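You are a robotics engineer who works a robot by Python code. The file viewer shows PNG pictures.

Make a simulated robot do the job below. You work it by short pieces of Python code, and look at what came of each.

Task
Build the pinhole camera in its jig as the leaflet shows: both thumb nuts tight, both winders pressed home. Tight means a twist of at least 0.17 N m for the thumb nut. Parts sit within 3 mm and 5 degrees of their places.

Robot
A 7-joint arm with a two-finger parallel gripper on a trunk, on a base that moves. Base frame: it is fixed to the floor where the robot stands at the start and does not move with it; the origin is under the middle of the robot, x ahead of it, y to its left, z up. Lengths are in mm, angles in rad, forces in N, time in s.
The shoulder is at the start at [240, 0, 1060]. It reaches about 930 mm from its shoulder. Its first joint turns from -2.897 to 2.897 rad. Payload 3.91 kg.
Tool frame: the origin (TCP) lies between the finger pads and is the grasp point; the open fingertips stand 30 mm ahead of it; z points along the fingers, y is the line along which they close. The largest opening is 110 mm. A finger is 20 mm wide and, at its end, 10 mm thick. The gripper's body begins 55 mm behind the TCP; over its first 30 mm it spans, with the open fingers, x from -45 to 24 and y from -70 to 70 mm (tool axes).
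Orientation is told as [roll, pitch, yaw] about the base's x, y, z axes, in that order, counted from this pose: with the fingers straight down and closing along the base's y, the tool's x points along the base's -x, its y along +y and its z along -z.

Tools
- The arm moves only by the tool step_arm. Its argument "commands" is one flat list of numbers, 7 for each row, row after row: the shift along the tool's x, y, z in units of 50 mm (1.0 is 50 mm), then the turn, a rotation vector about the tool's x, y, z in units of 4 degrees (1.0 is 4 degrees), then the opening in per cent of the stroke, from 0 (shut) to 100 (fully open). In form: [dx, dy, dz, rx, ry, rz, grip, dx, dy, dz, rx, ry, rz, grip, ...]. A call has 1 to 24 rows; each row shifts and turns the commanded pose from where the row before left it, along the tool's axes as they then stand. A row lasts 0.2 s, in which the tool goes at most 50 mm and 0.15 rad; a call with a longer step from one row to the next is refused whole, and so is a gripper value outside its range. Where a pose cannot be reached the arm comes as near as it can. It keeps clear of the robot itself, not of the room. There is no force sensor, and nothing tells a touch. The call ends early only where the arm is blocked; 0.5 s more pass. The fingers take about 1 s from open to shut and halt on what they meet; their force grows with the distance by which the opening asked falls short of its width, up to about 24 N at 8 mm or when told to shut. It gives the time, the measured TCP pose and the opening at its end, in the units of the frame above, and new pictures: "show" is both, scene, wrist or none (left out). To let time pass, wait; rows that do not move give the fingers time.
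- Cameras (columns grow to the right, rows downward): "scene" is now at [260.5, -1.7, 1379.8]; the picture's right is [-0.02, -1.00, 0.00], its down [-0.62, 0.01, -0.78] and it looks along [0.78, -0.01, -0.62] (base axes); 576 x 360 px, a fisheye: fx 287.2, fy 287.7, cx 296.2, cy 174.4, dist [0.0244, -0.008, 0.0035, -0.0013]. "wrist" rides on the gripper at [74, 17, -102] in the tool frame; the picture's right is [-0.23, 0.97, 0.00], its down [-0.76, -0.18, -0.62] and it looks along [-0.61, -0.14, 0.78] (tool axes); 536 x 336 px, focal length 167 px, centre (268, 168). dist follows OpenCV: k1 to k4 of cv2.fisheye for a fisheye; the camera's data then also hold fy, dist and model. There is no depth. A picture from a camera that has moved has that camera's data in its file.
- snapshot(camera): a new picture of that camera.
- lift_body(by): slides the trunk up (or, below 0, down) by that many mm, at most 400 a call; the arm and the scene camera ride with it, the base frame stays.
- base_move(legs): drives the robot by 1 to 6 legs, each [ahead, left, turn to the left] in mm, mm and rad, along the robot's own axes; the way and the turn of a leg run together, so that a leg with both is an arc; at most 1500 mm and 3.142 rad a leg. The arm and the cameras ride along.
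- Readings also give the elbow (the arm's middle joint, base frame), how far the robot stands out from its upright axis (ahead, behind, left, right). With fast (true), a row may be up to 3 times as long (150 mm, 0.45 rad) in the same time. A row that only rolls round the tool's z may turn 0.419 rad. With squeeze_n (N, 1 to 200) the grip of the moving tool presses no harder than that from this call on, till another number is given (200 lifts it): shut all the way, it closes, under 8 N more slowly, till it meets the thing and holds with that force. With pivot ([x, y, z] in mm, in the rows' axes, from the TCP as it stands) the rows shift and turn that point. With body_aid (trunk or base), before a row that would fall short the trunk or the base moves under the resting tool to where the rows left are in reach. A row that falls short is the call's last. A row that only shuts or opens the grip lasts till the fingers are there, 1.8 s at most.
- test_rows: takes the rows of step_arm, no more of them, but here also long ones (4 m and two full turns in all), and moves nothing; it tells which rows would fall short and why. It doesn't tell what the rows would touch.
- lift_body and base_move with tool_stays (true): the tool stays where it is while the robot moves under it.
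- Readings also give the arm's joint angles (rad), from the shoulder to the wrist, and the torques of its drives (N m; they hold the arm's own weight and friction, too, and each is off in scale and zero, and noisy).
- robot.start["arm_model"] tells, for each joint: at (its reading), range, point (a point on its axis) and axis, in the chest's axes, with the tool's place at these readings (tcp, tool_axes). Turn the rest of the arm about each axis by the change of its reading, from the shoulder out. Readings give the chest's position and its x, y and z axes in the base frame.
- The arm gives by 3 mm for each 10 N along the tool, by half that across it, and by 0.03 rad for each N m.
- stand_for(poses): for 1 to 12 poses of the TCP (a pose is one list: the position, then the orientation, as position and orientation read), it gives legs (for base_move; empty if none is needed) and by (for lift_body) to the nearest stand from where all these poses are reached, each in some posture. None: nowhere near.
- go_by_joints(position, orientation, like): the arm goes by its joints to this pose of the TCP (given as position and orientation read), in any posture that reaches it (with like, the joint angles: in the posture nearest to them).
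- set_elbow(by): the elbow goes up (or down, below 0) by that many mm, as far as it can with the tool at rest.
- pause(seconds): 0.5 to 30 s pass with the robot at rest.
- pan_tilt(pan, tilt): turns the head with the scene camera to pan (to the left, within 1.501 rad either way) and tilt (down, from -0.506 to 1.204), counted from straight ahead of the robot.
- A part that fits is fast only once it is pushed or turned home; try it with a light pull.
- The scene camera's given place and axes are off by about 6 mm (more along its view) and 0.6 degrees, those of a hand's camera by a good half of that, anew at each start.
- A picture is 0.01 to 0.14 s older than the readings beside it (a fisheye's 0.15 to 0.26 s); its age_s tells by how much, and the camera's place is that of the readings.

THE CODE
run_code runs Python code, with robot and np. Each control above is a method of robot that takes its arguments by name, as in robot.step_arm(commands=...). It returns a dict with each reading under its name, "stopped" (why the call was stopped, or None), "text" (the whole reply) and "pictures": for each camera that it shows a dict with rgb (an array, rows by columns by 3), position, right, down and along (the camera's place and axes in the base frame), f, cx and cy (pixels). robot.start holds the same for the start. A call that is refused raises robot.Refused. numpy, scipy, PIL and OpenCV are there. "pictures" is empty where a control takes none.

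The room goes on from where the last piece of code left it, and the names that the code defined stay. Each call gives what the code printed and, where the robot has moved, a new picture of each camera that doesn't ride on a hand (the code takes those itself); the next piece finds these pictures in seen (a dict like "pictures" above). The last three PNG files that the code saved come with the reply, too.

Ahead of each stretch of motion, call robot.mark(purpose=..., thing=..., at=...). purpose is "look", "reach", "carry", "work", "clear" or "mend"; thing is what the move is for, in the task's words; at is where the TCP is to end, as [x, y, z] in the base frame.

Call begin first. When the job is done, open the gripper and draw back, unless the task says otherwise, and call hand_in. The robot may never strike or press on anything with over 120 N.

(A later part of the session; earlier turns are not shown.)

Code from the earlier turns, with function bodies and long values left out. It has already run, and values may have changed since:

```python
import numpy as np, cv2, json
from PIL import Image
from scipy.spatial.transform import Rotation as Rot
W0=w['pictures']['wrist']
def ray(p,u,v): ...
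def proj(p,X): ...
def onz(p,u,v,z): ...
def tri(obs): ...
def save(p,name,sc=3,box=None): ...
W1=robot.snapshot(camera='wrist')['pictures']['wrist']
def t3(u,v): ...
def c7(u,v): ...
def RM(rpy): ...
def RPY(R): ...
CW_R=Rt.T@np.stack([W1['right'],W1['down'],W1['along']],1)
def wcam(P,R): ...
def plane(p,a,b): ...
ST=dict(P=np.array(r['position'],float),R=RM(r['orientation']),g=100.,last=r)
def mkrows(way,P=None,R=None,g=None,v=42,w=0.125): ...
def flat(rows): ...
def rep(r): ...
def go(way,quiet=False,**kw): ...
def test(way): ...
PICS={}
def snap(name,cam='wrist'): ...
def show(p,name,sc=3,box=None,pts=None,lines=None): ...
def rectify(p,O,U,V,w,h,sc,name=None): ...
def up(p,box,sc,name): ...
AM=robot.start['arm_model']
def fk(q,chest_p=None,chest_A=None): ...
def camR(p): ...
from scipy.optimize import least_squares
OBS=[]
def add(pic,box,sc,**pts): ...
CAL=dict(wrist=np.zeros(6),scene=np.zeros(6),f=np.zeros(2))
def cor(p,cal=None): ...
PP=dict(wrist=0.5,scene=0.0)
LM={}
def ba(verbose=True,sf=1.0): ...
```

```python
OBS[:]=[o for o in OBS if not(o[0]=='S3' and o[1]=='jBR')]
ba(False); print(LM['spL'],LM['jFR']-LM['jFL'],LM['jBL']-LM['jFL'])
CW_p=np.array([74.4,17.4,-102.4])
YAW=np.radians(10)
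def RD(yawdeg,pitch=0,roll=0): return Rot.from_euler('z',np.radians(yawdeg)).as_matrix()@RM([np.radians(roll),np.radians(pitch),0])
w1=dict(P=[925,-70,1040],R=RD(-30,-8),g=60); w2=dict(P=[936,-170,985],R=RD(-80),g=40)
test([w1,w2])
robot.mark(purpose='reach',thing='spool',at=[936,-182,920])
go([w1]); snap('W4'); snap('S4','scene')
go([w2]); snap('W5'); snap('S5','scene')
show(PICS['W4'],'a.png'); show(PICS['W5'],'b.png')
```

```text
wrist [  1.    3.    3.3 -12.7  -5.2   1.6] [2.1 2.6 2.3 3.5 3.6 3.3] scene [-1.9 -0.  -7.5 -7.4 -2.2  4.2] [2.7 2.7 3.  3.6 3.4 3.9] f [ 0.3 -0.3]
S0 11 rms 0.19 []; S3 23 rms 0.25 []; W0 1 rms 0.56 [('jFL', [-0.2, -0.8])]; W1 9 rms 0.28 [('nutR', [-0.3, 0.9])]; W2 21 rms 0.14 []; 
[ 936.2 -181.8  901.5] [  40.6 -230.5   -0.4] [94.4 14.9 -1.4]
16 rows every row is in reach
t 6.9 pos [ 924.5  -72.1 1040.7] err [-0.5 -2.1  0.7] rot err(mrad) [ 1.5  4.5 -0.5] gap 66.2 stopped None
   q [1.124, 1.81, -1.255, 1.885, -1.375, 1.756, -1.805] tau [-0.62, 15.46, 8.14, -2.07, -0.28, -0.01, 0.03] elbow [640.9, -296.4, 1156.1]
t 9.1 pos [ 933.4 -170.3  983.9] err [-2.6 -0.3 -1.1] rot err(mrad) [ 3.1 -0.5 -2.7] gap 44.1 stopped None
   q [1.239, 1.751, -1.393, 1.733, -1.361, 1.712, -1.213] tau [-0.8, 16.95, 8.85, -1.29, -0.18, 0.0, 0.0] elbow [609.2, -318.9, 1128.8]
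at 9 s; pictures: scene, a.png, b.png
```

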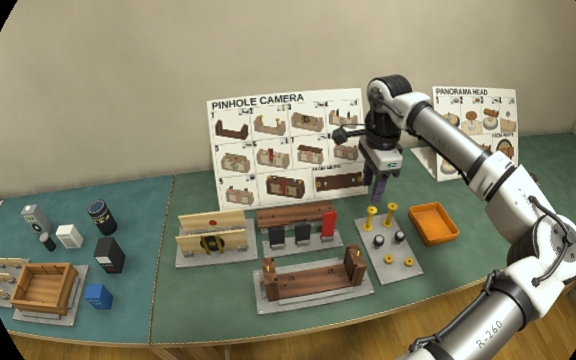

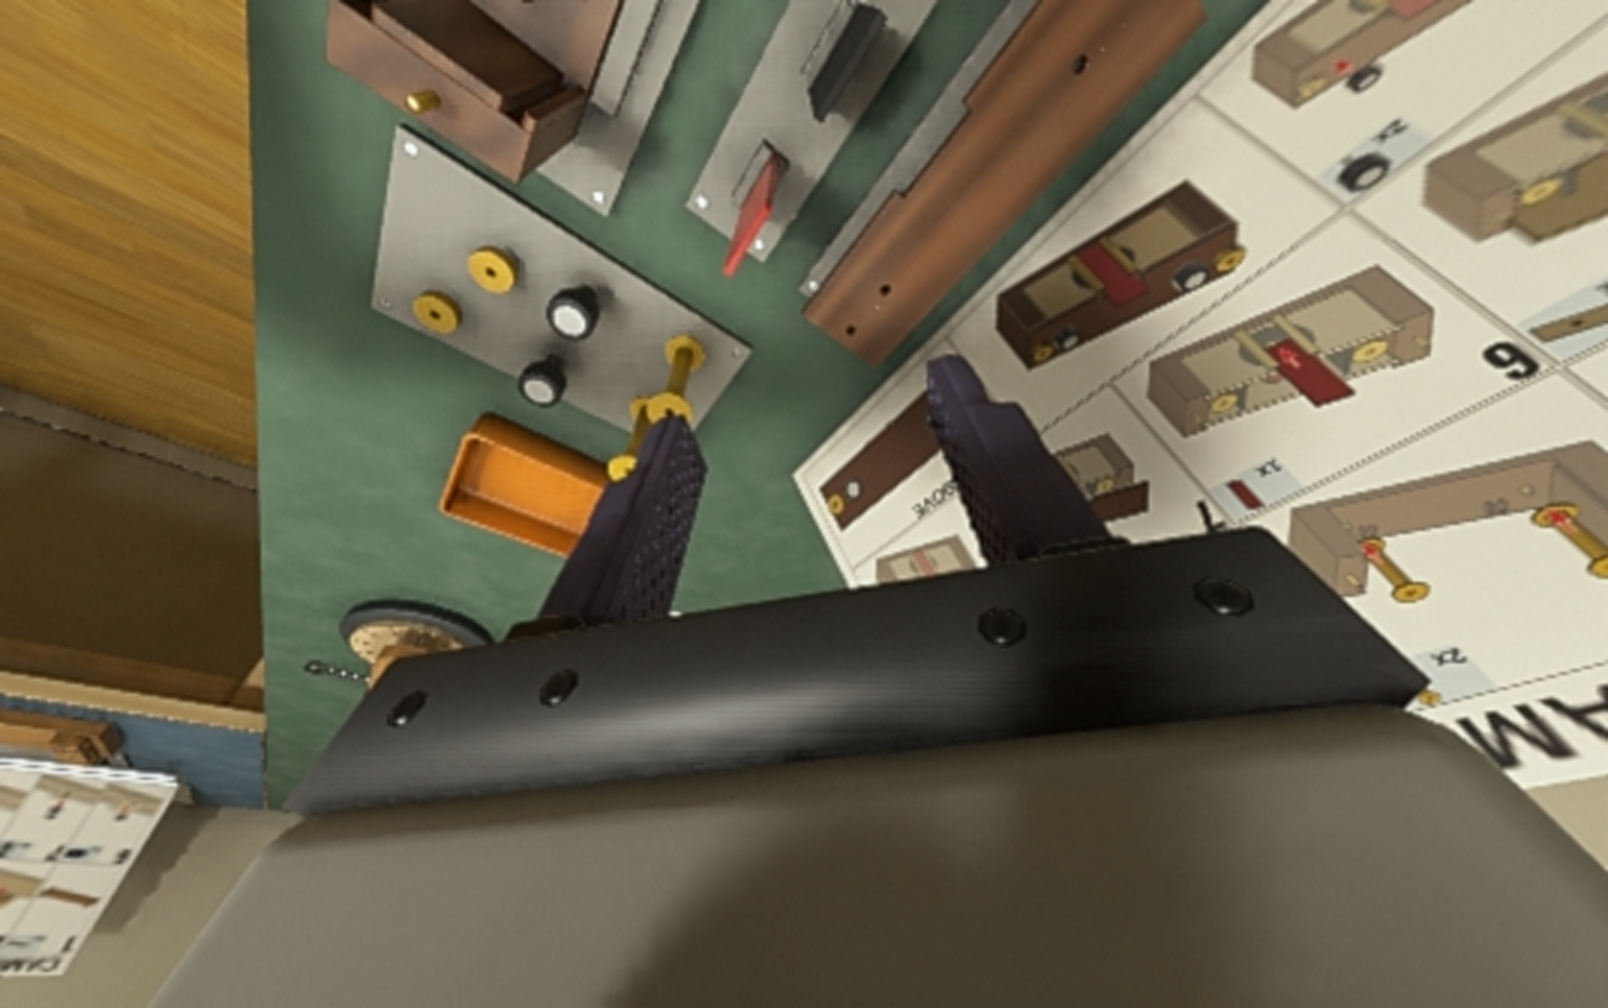

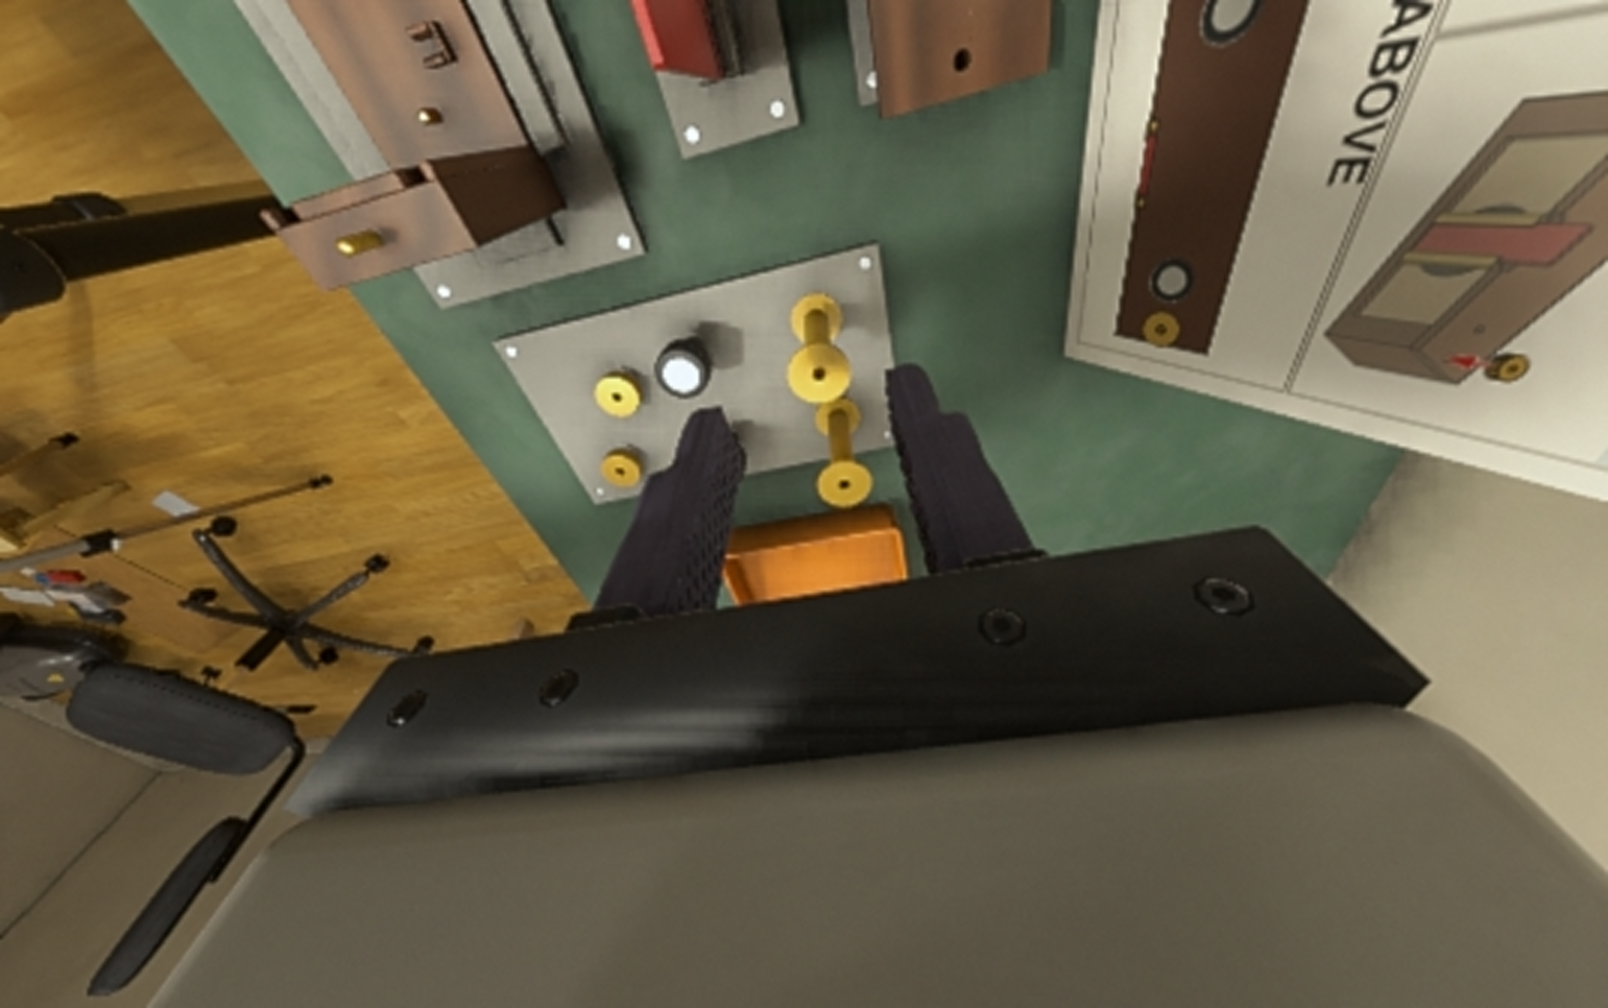

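```python
def blob(p,u,v,r=2.5,sign=1,ch=None):
    im=np.asarray(p['rgb']).astype(float); g=im.mean(2) if ch is None else im@np.array(ch,float)
    g=g*sign
    for _ in range(6):
        R=int(np.ceil(r+2)); x0,y0=int(round(u)),int(round(v))
        xs,ys=np.meshgrid(np.arange(max(0,x0-R),min(g.shape[1],x0+R+1)),np.arange(max(0,y0-R),min(g.shape[0],y0+R+1)))
        d=np.hypot(xs-u,ys-v); a=g[ys,xs]; bg=np.median(a[(d>r)&(d<r+1.6)])
        w=np.clip(a-bg,0,None)*np.clip(r+.5-d,0,1); w=np.clip(w-0.2*w.max(),0,None)
        if w.sum()<=0: break
        u=(w*xs).sum()/w.sum(); v=(w*ys).sum()/w.sum()
    return u,v
def addb(pic,sc=3,box=(0,0),**pts):
    for k,q in pts.items():
        u=box[0]+(q[0]+.5)/sc-.5; v=box[1]+(q[1]+.5)/sc-.5
        u2,v2=blob(PICS[pic],u,v,*q[2:])
        if np.hypot(u2-u,v2-v)>1: print('far',pic,k,u2-u,v2-v); u2,v2=u,v
        OBS[:]=[o for o in OBS if not(o[0]==pic and o[1]==k)]; OBS.append((pic,k,u2,v2))
addb('W4',trFL=(411,149,3.2,1),trFR=(385,302,1.5,1),trBL=(738,351,1.5,1),jBR=(599,197,3,1),mFR=(701,202,3,1),mBR=(758,245,2.5,1),lFR=(812,286,2.5,1),nutL=(490,271,3,-1),nutR=(435,314,2.5,-1),wiL=(570,315,6,1),wiR=(538,387,5,1),lidSR=(851,330,2.5,-1),lidWR=(885,290,2.5,-1),lidWL=(1080,64,3.5,-1))
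addb('W5',trFL=(512,351,2.8,1),trFR=(600,491,1.8,1),trBL=(865,263,2.8,1),jBR=(624,241,3.2,1),jFR=(443,292,3,1),mFR=(692,134,3.5,1),mBR=(777,108,3.5,1),nutL=(617,397,3,-1),nutR=(620,470,2.5,-1),wiL=(682,372,7,1),lidSR=(962,60,4.5,-1),spL=(819,373,3.5,-1),spR=(844,484,3,-1))
add('W2',(190,0),7,lFR=(182,830))
add('S3',(165,90),6,mBR=(1027,857))
ba()
def strip(names,box,sc,name):
    x0,y0,x1,y1=box
    ims=[cv2.resize(np.clip((np.asarray(PICS[n]['rgb'])[y0:y1,x0:x1]/255.)**0.6*255,0,255).astype(np.uint8),None,fx=sc,fy=sc,interpolation=cv2.INTER_CUBIC) for n in names]
    Image.fromarray(np.vstack(ims)).save(name)
strip(['W0','W4','W5'],(180,105,380,175),8,'a.png')
```

```text
far W4 trFR 0.7853881278538779 0.6666666666666714
far W4 wiL -0.2984462991810233 1.5850106202044998
far W4 wiR 0.10264120691729772 1.2135341687424273
wrist [-1.3  0.9  5.1 -9.1 -3.7  4.7] [0.9 1.7 1.6 2.  1.8 1.9] scene [  2.1   1.5  -8.4 -10.5  -5.3   7.6] [2.2 2.1 1.6 2.8 2.5 2.4] f [ 0.2 -0.4]
S0 11 rms 0.26 []; S3 24 rms 0.32 [('wiL', [-0.1, 0.9]), ('wiR', [-0.7, 0.6]), ('mFR', [0.2, 0.8])]; W0 1 rms 0.49 []; W1 9 rms 0.39 [('nutR', [-0.4, 1.3])]; W2 23 rms 0.19 []; W4 14 rms 0.39 [('wiL', [-0.1, 1.5]), ('wiR', [-0.1, 0.9])]; W5 13 rms 0.18 []; 
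jBL [811.1  87.6 829.6] [0.6 0.8 2.9]
jBR [ 850.3 -143.8  830.6] [0.4 0.4 2.9]
jFL [715.6  72.6 832.1] [0.9 0.8 2.8]
jFR [ 756.6 -159.6  829.7] [0.5 0.4 2.7]
lFR [961.1 -93.6 833.4] [1.7 1.1 4.7]
lidSL [963.6  86.5 846.4] [2.3 1.  3.9]
lidSR [991.2 -91.4 849.6] [0.9 0.5 3. ]
lidWL [965.9  56.5 849. ] [1.  0.9 3.3]
lidWR [986.1 -62.  849.2] [1.4 0.6 3.4]
mBL [897.6  73.3 825.2] [1.8 1.  4.3]
mBR [ 924.6 -101.   828.7] [0.6 0.5 3. ]
mFL [860.1  66.6 829.3] [1.  0.8 3.3]
mFR [ 889.2 -106.8  831. ] [0.5 0.4 2.9]
nutL [ 829.2 -213.7  843. ] [0.5 0.5 2.7]
nutR [ 817.2 -261.   842.2] [0.5 0.6 2.7]
pBR [976.9 117.7 821.1] [3.8 1.6 5.9]
pFL [824.  277.5 831.8] [0.8 1.8 3.4]
pFR [855.2  94.9 830.7] [0.8 0.8 3. ]
red [929.  202.  865.8] [1.1 1.1 3.1]
spL [ 936.2 -184.1  895.4] [0.7 0.6 2.8]
spR [ 945.4 -239.7  895.4] [0.8 0.9 2.8]
trBL [ 960.5 -160.3  827.6] [0.8 0.6 3.2]
trFL [ 777.1 -190.2  830.8] [0.4 0.5 2.7]
trFR [ 792.6 -284.5  829.6] [0.5 0.8 2.8]
wiL [ 871.5 -195.1  862.9] [0.6 0.6 2.8]
wiR [ 880.  -247.3  866.7] [0.8 1.4 3.1]
at 9 s; pictures: a.png
```

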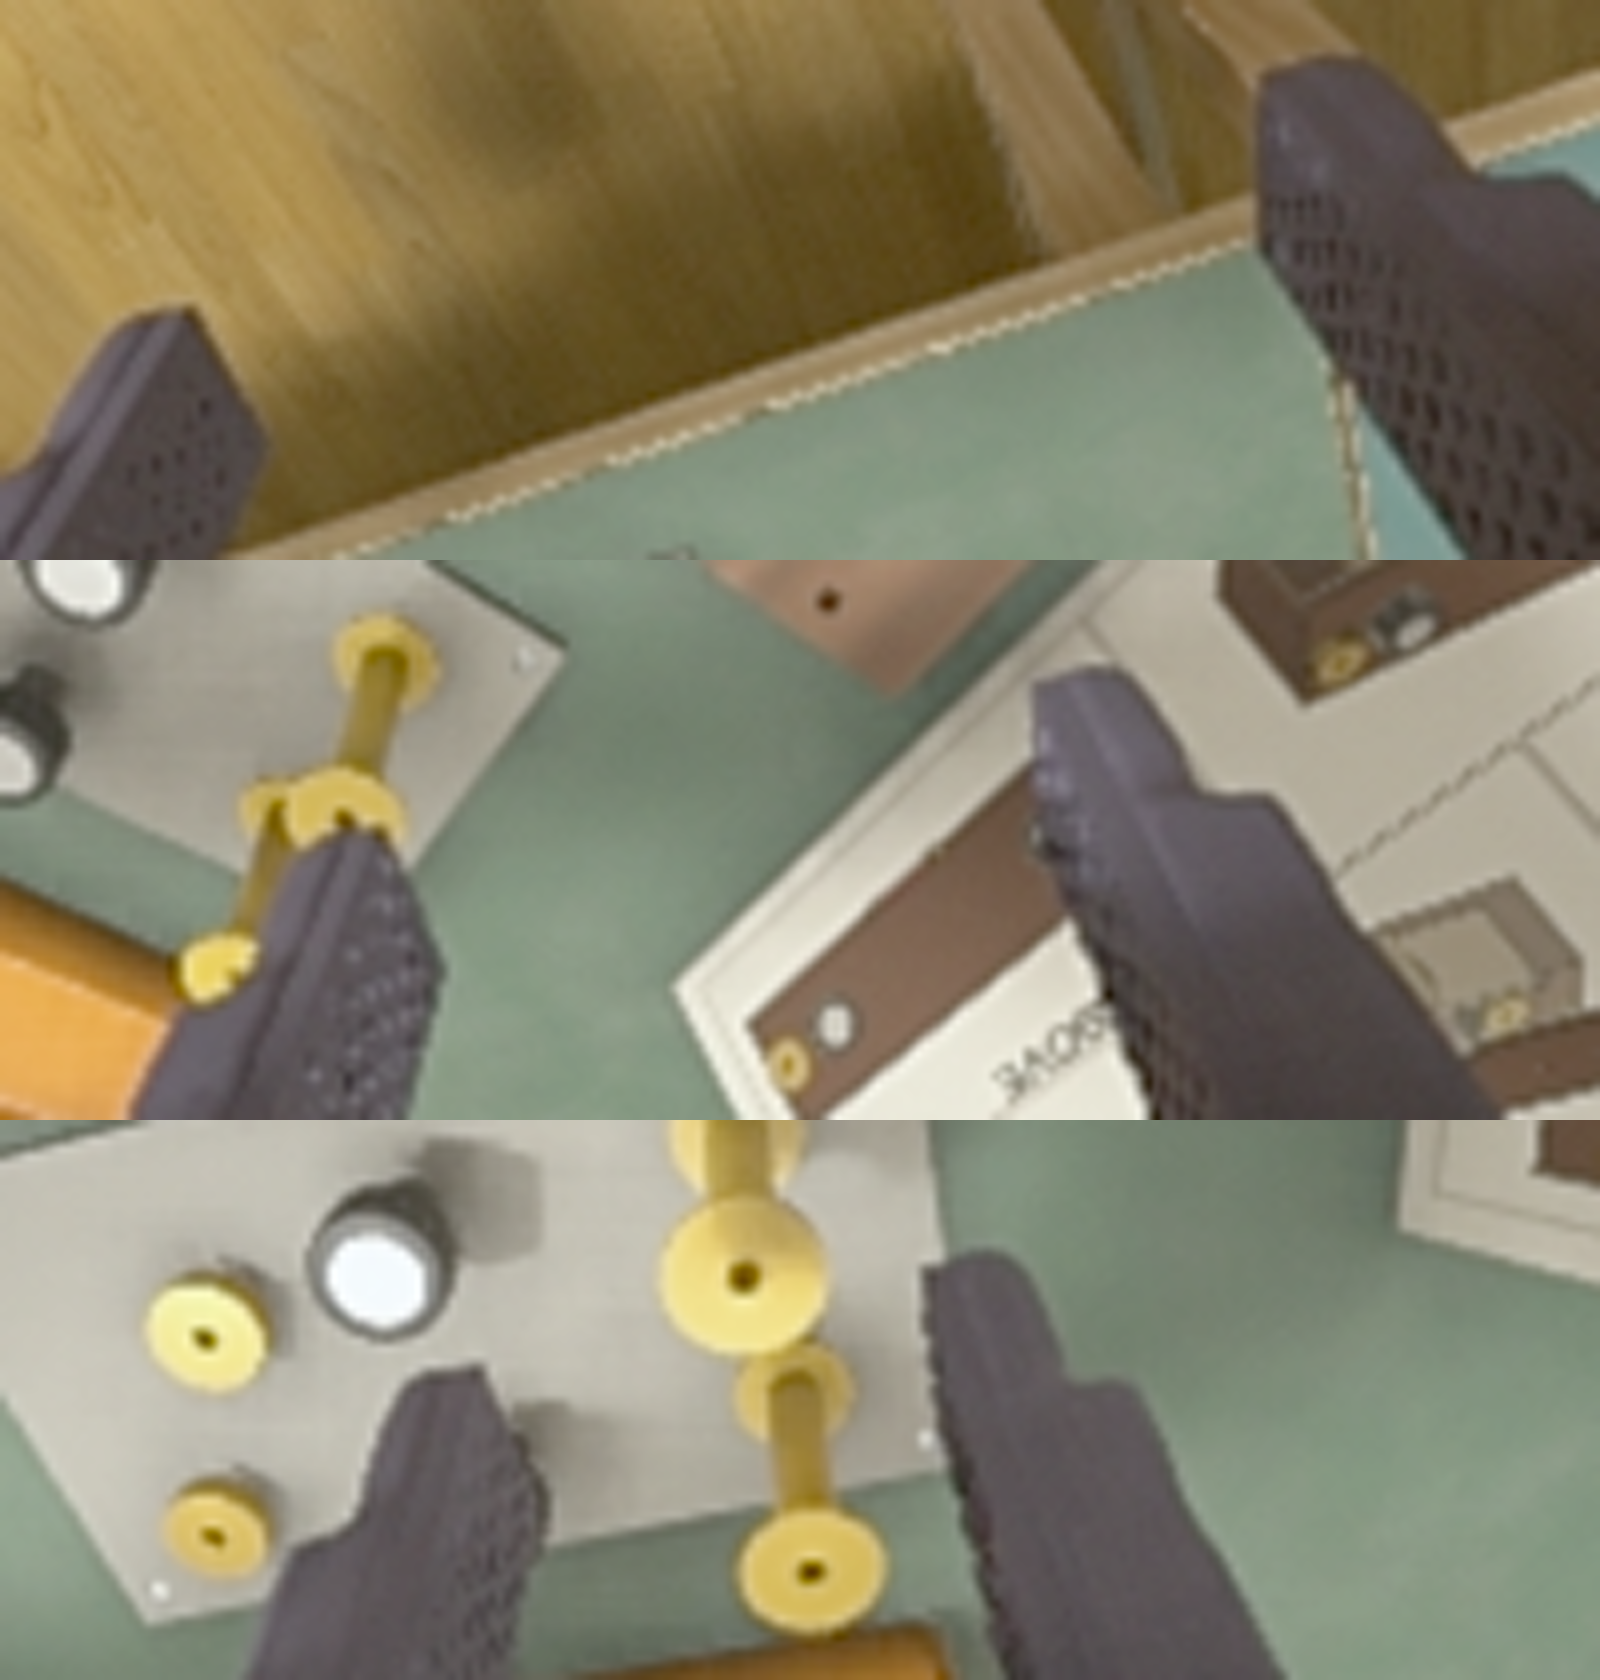

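```python
def upd_cw():
    global CW_p,CW_R
    ps=[p for p in PICS.values() if p['cam']=='wrist']
    CW_R=Rot.from_matrix([RM(p['ori']).T@camR(p) for p in ps]).mean().as_matrix()
    v=np.array([(camR(p)@CW_R.T).T@(p['position']-p['tcp']) for p in ps]); CW_p=np.clip(v.mean(0),[73.5,16.5,-102.5],[74.5,17.5,-101.5])
    return v.mean(0),v.std(0),len(v)
print(upd_cw())
def toolpose(p):
    R=camR(p)@CW_R.T; return np.array(p['position'])-R@CW_p,R
def toolcam(cal=None):
    return cor(dict(position=CW_p,right=CW_R[:,0],down=CW_R[:,1],along=CW_R[:,2],f=166.8,cx=268.,cy=168.,cam='wrist'),cal)
f8=lambda u,v:(180+(u+.5)/8-.5,105+(v+.5)/8-.5)
FING=[(110,1,-1,*f8(192,307)),(110,-1,-1,*f8(270,442)),(110,1,1,*f8(1260,75)),(110,-1,1,*f8(1257,252)),
(66,1,-1,*f8(383,268)),(66,-1,-1,*f8(445,410)),(66,1,1,*f8(1033,125)),(44,1,-1,*f8(482,245)),(44,-1,-1,*f8(550,382)),(44,1,1,*f8(922,148))]
CAL['fg']=np.array([10,0,30.])
def ba(verbose=True,sf=1.0,sp=0.25):
    names=sorted({o[1] for o in OBS if sum(q[1]==o[1] for q in OBS)>1}); pics=sorted({o[0] for o in OBS})
    X0=[LM[n] if n in LM else tri([(cor(PICS[o[0]]),o[2],o[3]) for o in OBS if o[1]==n])[0] for n in names]
    by={pn:[o for o in OBS if o[0]==pn and o[1] in names] for pn in pics}; F=np.array(FING)
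    idx={pn:[names.index(o[1]) for o in by[pn]] for pn in pics}; uv={pn:np.array([o[2:] for o in by[pn]]) for pn in pics}
    def res(x,info=False):
        cal=dict(wrist=x[:6],scene=x[6:12],f=x[12:14]);fg=x[14:17];X=x[17:].reshape(-1,3);out=[x[:3]/3,x[3:6]/6,x[6:9]/6,x[9:12]/10,x[12:14]/sf,(fg-[10,0,30])/[.7,.4,.7]];inf={}
        e=proj(toolcam(cal),np.stack([F[:,1]*fg[0],F[:,2]*(F[:,0]/2+fg[1]),F[:,0]*0+fg[2]],1))-F[:,3:]; out.append(e.ravel()/0.4); ef=e
        for pn in pics:
            if not by[pn]: continue
            e=np.atleast_2d(proj(cor(PICS[pn],cal),X[idx[pn]]))-uv[pn]
            out.append(e.ravel()/(0.6 if pn in('S0','W0') else sp));inf[pn]=e
        return (inf,ef) if info else np.concatenate(out)
    s=least_squares(res,np.concatenate([CAL['wrist'],CAL['scene'],CAL['f'],CAL['fg'],np.ravel(X0)]),loss='soft_l1',f_scale=1.5)
    x=s.x;CAL.update(wrist=x[:6],scene=x[6:12],f=x[12:14],fg=x[14:17]);sd=np.sqrt(np.diag(np.linalg.inv(s.jac.T@s.jac)))
    for i,n in enumerate(names): LM[n]=x[17+3*i:20+3*i]
    print('wrist',x[:6],sd[:6],'scene',x[6:12],sd[6:12],'f',x[12:14],'fg',x[14:17])
    inf,ef=res(x,True); print('finger rms %.2f'%np.sqrt((ef**2).mean()))
    for pn,e in inf.items(): print(pn,len(e),'%.2f'%np.sqrt((e**2).mean()),[(o[1],np.round(q,1).tolist()) for o,q in zip(by[pn],e) if np.abs(q).max()>.7] or '',end='; ')
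    print()
    for i,n in enumerate(names):
        if verbose is True or (verbose and n in verbose): print(n,LM[n],sd[17+3*i:20+3*i])
OBS[:]=[o for o in OBS if not(o[0]=='W4' and o[1] in('wiL','wiR','trFR')) and not (o[0]=='W1' and o[1]=='nutR')]
add('W4',(180,105),8,spL=(345,818-560))
ba()
```

```text
(array([  74.4,   17.1, -102.8]), array([0.9, 0.6, 0.8]), 6)
wrist [-0.8  0.8  6.8 -5.4 -3.9  2.6] [0.3 0.5 0.7 1.7 1.2 1.3] scene [  0.6   1.1  -8.  -13.   -3.9   4.8] [2.3 2.1 1.2 3.1 3.  2.1] f [-0.4 -0.2] fg [ 9.6  1.5 29.7]
finger rms 0.50
S0 11 0.37 [('jFR', [0.7, 0.8])]; S3 24 0.27 [('mFR', [0.2, 0.9])]; W0 1 0.68 [('jFL', [-0.3, -0.9])]; W1 8 0.27 ; W2 23 0.19 ; W4 12 0.19 ; W5 13 0.14 ; 
jBL [811.3  88.2 826.3] [0.6 0.6 1.8]
jBR [ 850.5 -143.9  829.1] [0.3 0.3 1.2]
jFL [716.2  72.4 827.4] [0.9 0.6 2.2]
jFR [ 756.3 -160.2  827.7] [0.4 0.4 1.1]
lFR [961.5 -93.6 831.2] [1.4 0.9 3.2]
lidSL [965.5  87.5 841.6] [2.7 0.9 3.7]
lidSR [991.6 -91.4 847.4] [0.5 0.3 1.4]
lidWL [966.3  57.  846.6] [1.  0.8 1.9]
lidWR [986.5 -61.9 847.2] [1.2 0.5 2.2]
mBL [897.7  73.5 822.8] [1.5 0.7 3. ]
mBR [ 924.7 -101.   827. ] [0.3 0.3 1.3]
mFL [860.2  66.8 826.9] [0.9 0.6 2.2]
mFR [ 889.3 -106.9  829. ] [0.3 0.3 1.3]
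nutL [ 829.6 -214.   841.4] [0.3 0.4 1.1]
nutR [ 817.6 -261.1  841.4] [0.3 0.5 1.2]
pBR [976.7 118.  818.8] [3.3 1.4 4.6]
pFL [823.6 278.  829.4] [0.7 1.5 2.1]
pFR [855.1  95.2 828.8] [0.7 0.5 2. ]
red [929.3 202.9 862.6] [1.  0.8 1.7]
spL [ 936.5 -184.2  893.9] [0.3 0.5 1.1]
spR [ 945.9 -239.6  894.1] [0.4 0.7 1.2]
trBL [ 960.8 -160.4  825.6] [0.5 0.5 1.6]
trFL [ 777.2 -190.5  829.2] [0.3 0.4 1.1]
trFR [ 793.2 -285.5  827.4] [0.4 0.6 1.3]
wiL [ 872.1 -195.3  862.1] [0.3 0.5 1.3]
wiR [ 882.1 -249.9  863.2] [1.  1.5 2.2]
at 9 s; pictures: none, as the robot has not moved
```

```python
for n in ('W2','W3','W4','W5'):
    p=PICS[n];P,R=toolpose(p); print(n,P-p['cmdP'],1000*Rot.from_matrix(R@p['cmdR'].T).as_rotvec(),'in tool',R.T@(P-p['cmdP']))
import inspect
F=np.array(FING); tc=toolcam(); fg=CAL['fg']
print(proj(tc,np.stack([F[:,1]*fg[0],F[:,2]*(F[:,0]/2+fg[1]),F[:,0]*0+fg[2]],1))-F[:,3:])
for sx,sy in ((1,-1),(-1,-1),(1,1)):
    ob=[]
    for f in FING:
        if f[1]==sx and f[2]==sy:
            c=dict(tc); c['position']=tc['position']-np.array([0,sy*f[0]/2,0]); ob.append((c,f[3],f[4]))
    print(sx,sy,tri(ob))
p=cor(PICS['W5'])
def circ(c,r,n=40,U=(1,0,0),V=(0,1,0)):
    t=np.linspace(0,2*np.pi,n+1)[:,None]; return np.array(c,float)+r*(np.cos(t)*np.array(U)+np.sin(t)*np.array(V))
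show(p,'a.png',12,(190,85,310,180),lines=[proj(p,circ(LM['spL'],12.5)),proj(p,circ(LM['spR'],12.5)),proj(p,circ(LM['spL']-[0,0,64],12.5)),proj(p,circ(LM['nutL'],12))])
show(p,'b.png',10,(80,0,220,110))
```

```text
W2 [0.3 0.1 2.5] [-3.8  2.6 -0.2] in tool [-0.8 -0.  -2.4]
W3 [-0.6 -1.7  0.4] [-5.1  2.7  3. ] in tool [ 0.6 -1.5 -0.9]
W4 [-1.1 -2.7  1.3] [ 2.7  2.8 -1. ] in tool [-0.6 -2.9 -1.2]
W5 [-3.1 -0.9 -0.9] [ 3.7  0.8 -2.7] in tool [-0.3 -3.2  0.9]
[[ 0.5  0.1]
 [ 0.2  0.4]
 [-0.1 -0. ]
 [-0.2 -0.6]
 [ 0.1 -0.2]
 [ 0.2 -0. ]
 [-0.2 -0.1]
 [-0.1  0. ]
 [-1.6  1.2]
 [-0.   0.1]]
1 -1 (array([10.5, -0.8, 27.8]), [array([0. , 0.2]), array([ 0. , -0.2]), array([-0., -0.])])
-1 -1 (array([-5.5,  1.6, 23.8]), [array([-0.4,  0.1]), array([ 0.8, -0.6]), array([-0.4,  0.5])])
1 1 (array([ 9.6,  1.5, 29.7]), [array([ 0., -0.]), array([-0.1, -0. ]), array([0.1, 0.1])])
at 9 s; pictures: a.png, b.png
```

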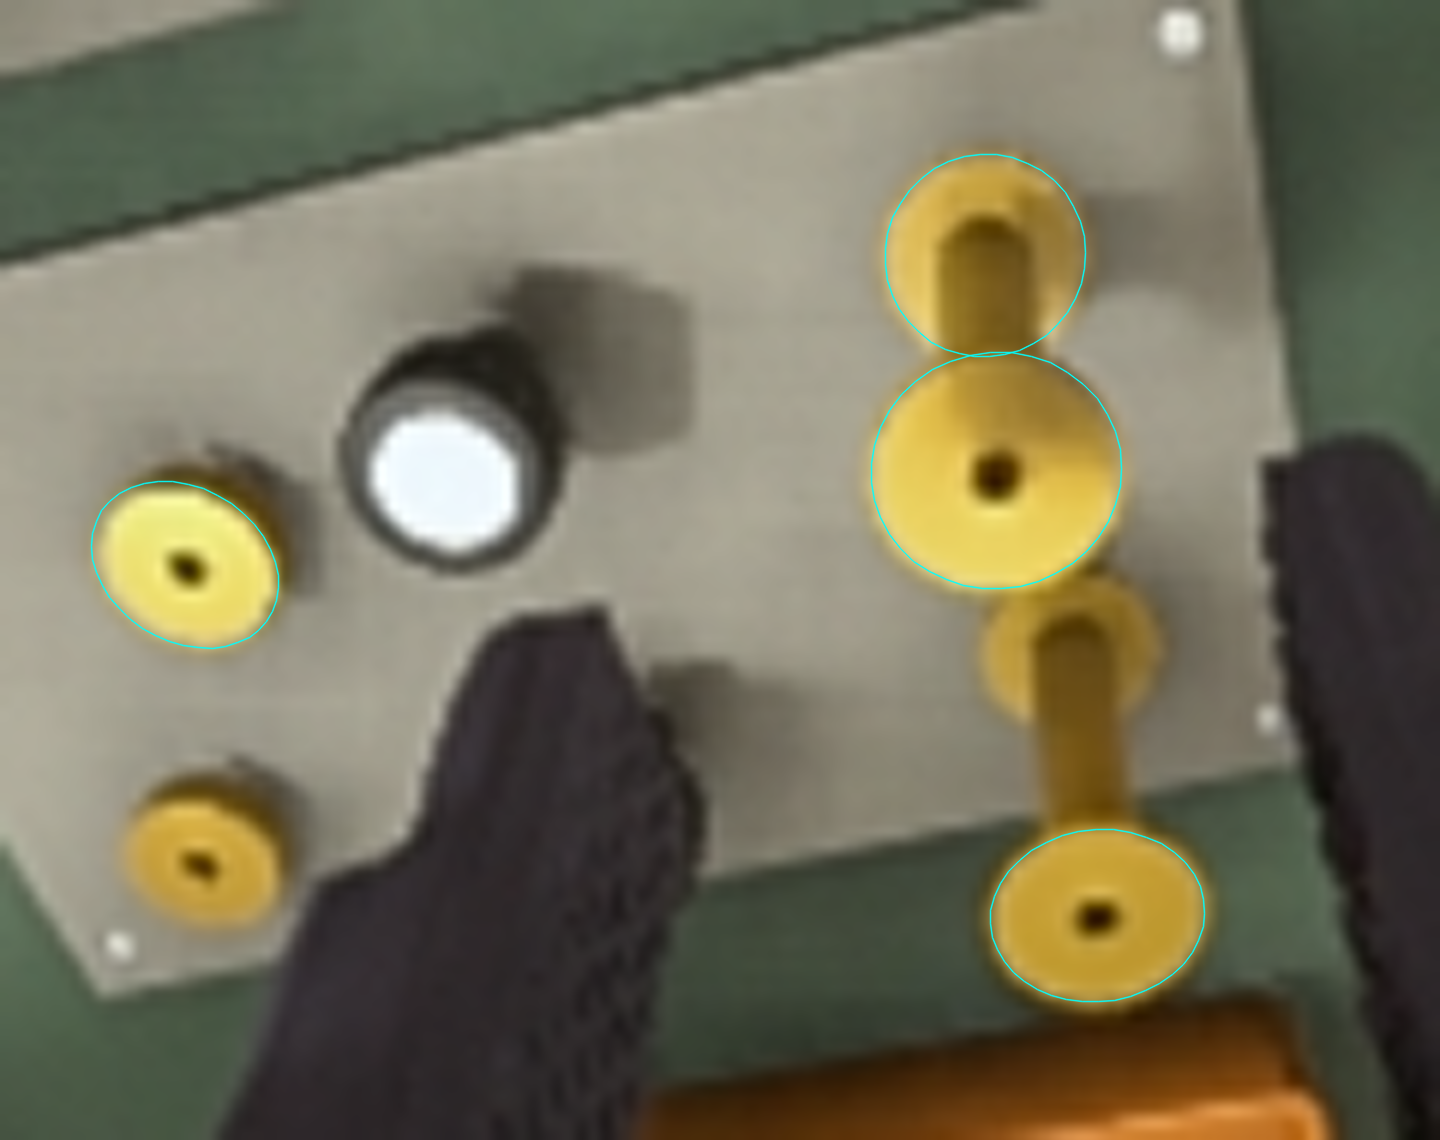

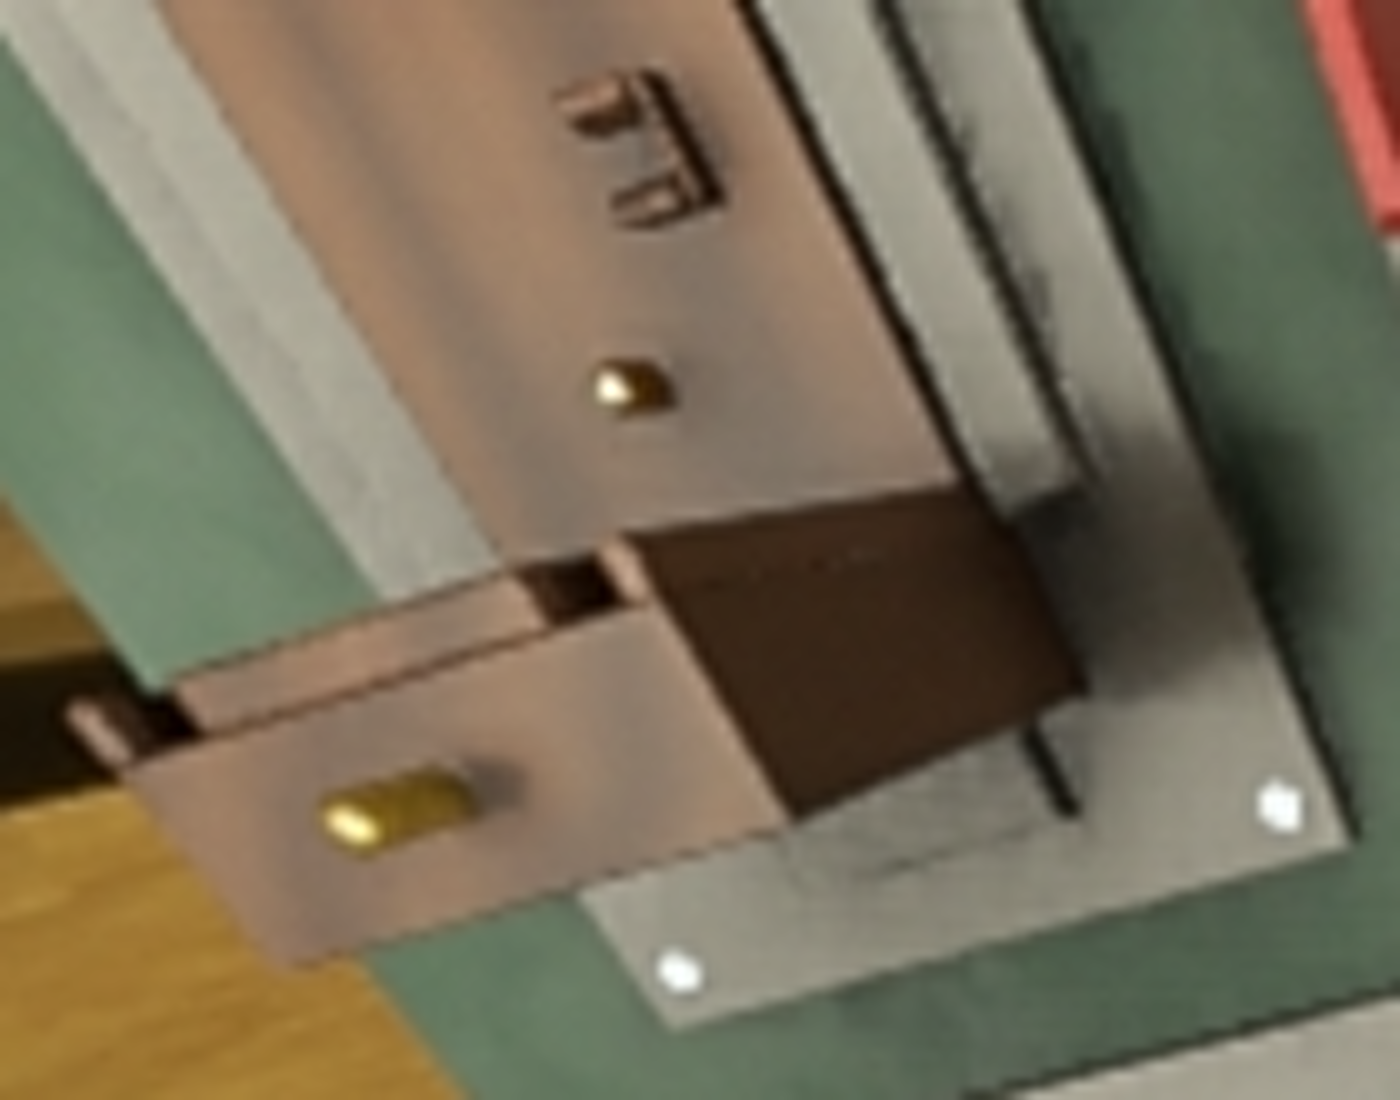

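```python
FING[:]=[f for f in FING if not(f[0]==44 and f[1]==-1)]
def sync():
    p=robot.snapshot(camera='wrist')['pictures']['wrist']; P,R=toolpose(p); ST.update(P=P,R=R); return P,R
def now():
    p=robot.snapshot(camera='wrist')['pictures']['wrist']; return toolpose(p)
def rep(r):
    Pm,Rm=now()
    print('t',r['clock'],'pos',Pm,'err',Pm-ST['P'],'rot err',1000*Rot.from_matrix(Rm@ST['R'].T).as_rotvec(),'gap',r['finger_gap'],r['stopped'] or '')
    print('   q',r['joint angles'],'tau',r['joint torques'])
sync()
go([dict(P=[936.5,-184.2,945],R=RD(-80),g=35),dict(P=[936.5,-184.2,914],v=20)])
p=snap('W6'); snap('S6','scene')
pc=cor(p)
show(pc,'a.png',8,(190,60,370,200),lines=[proj(pc,circ(LM['spL'],13)),proj(pc,circ(LM['spR'],13)),proj(pc,circ(LM['spL']-[0,0,64],13))])
show(p,'b.png')
```

```text
t 10.1 pos [ 938.6 -181.9  914.2] err [2.1 2.3 0.2] rot err [-4.3  0.5  0.9] gap 37.7 
   q [1.25, 1.665, -1.499, 1.749, -1.47, 1.625, -1.237] tau [-0.38, 16.88, 9.07, -0.89, -0.07, 0.0, 0.06]
at 10 s; pictures: scene, a.png, b.png
```

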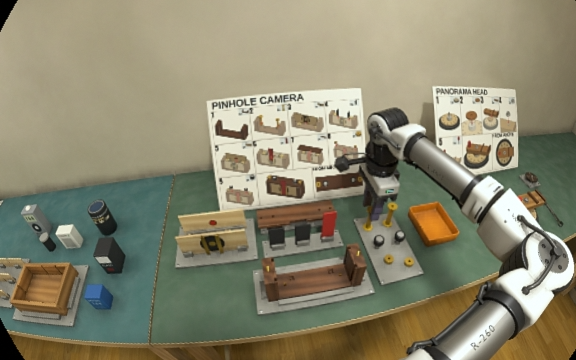

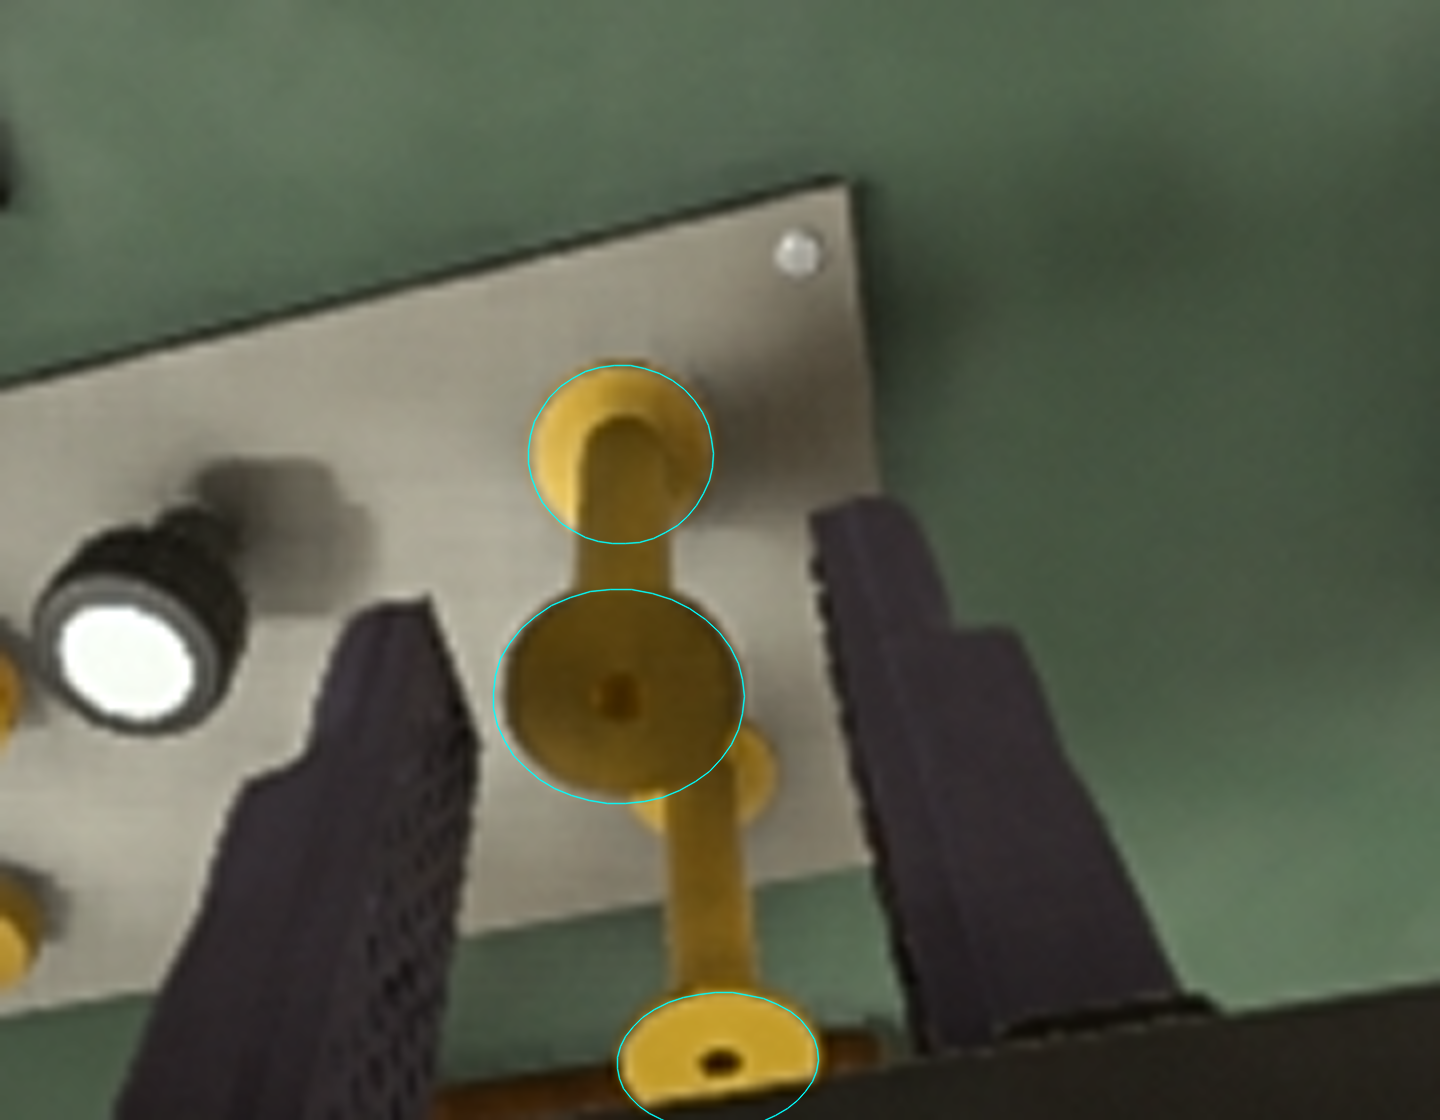

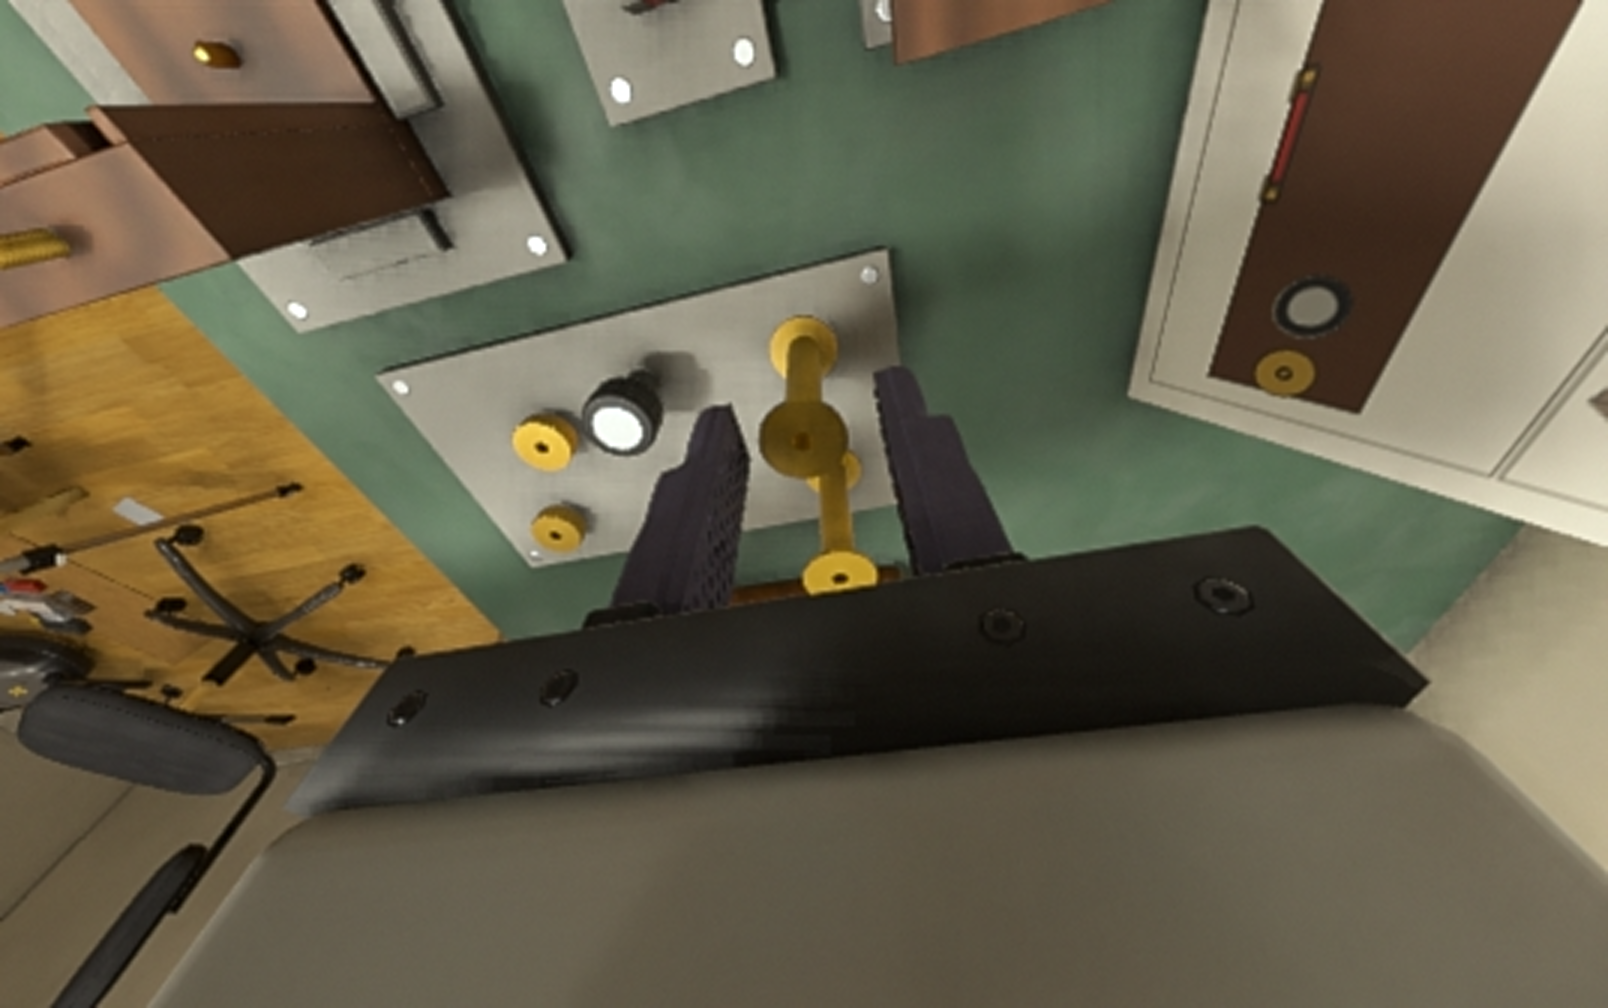

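```python
addb('W6',trFL=(401,386,3,1),trBL=(869,274,3.2,1),jBR=(537,244,4,1),jFR=(297,310,3.5,1),mFR=(621,90,5,1),mBR=(743,51,5.5,1),nutL=(542,447,3,-1),nutR=(555,535,2.5,-1),wiL=(617,425,9.5,1),spR=(839,578,3,-1))
add('W6',(190,60),8,spL=(618,696))
f8b=lambda u,v:(190+(u+.5)/8-.5,60+(v+.5)/8-.5)
FING+= [(38,1,-1,*f8b(429,596)),(38,-1,-1,*f8b(484,745)),(38,1,1,*f8b(810,517))]
print(upd_cw()); ba(['spL','spR','jBR','trFL','wiL','nutL'])
def TT(P,R): T=np.eye(4);T[:3,:3]=R;T[:3,3]=P;return T
D0=TT(*toolpose(W1))@np.linalg.inv(TT(W1['tcp'],RM(W1['ori'])))
D1=TT(PICS['W5']['cmdP'],PICS['W5']['cmdR'])@np.linalg.inv(TT(*toolpose(PICS['W5'])))
for n in ('W2','W3','W4','W5','W6'):
    p=PICS[n];T=D0@(D1 if n=='W6' else np.eye(4))@TT(p['cmdP'],p['cmdR']);P,R=toolpose(p)
    print(n,P-T[:3,3],1000*Rot.from_matrix(R@T[:3,:3].T).as_rotvec())
print(now()[0])
```

```text
(array([  74.5,   17.1, -102.7]), array([0.8, 0.5, 0.7]), 7)
wrist [-0.8  1.3  9.4 -0.1 -2.7  1.1] [0.2 0.4 0.8 1.3 1.1 1. ] scene [ -1.    1.2  -7.7 -14.9  -2.7   2.3] [2.3 2.2 1.2 3.1 3.  1.9] f [-4.6 -0.2] fg [ 9.5  1.  29.7]
finger rms 0.21
S0 11 0.37 [('jFR', [0.7, 0.7])]; S3 24 0.27 [('mFR', [0.2, 0.8])]; W0 1 0.60 [('jFL', [-0.4, -0.7])]; W1 8 0.34 [('jFR', [-0.8, 0.3])]; W2 23 0.21 ; W4 12 0.20 ; W5 13 0.26 ; W6 11 0.21 ; 
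jBR [ 850.6 -144.   827.5] [0.3 0.3 0.9]
nutL [ 829.8 -214.2  839.7] [0.3 0.3 0.9]
spL [ 936.6 -184.2  892.6] [0.2 0.4 0.9]
spR [ 946.4 -239.6  892.7] [0.3 0.6 0.9]
trFL [ 777.2 -190.6  827.8] [0.3 0.3 0.9]
wiL [ 872.3 -195.4  860.5] [0.3 0.4 1. ]
W2 [1.7 0.  3.6] [-4.   2.4 -0.4]
W3 [ 0.8 -1.8  1.5] [-5.5  2.5  2.8]
W4 [ 0.2 -2.8  2.4] [ 2.7  2.6 -1.2]
W5 [-1.8 -1.1  0.3] [ 3.6  0.4 -3. ]
W6 [0.2 1.4 0.4] [-0.5  0.7 -1.7]
[ 938.6 -181.9  914.2]
at 10 s; pictures: none, as the robot has not moved
```

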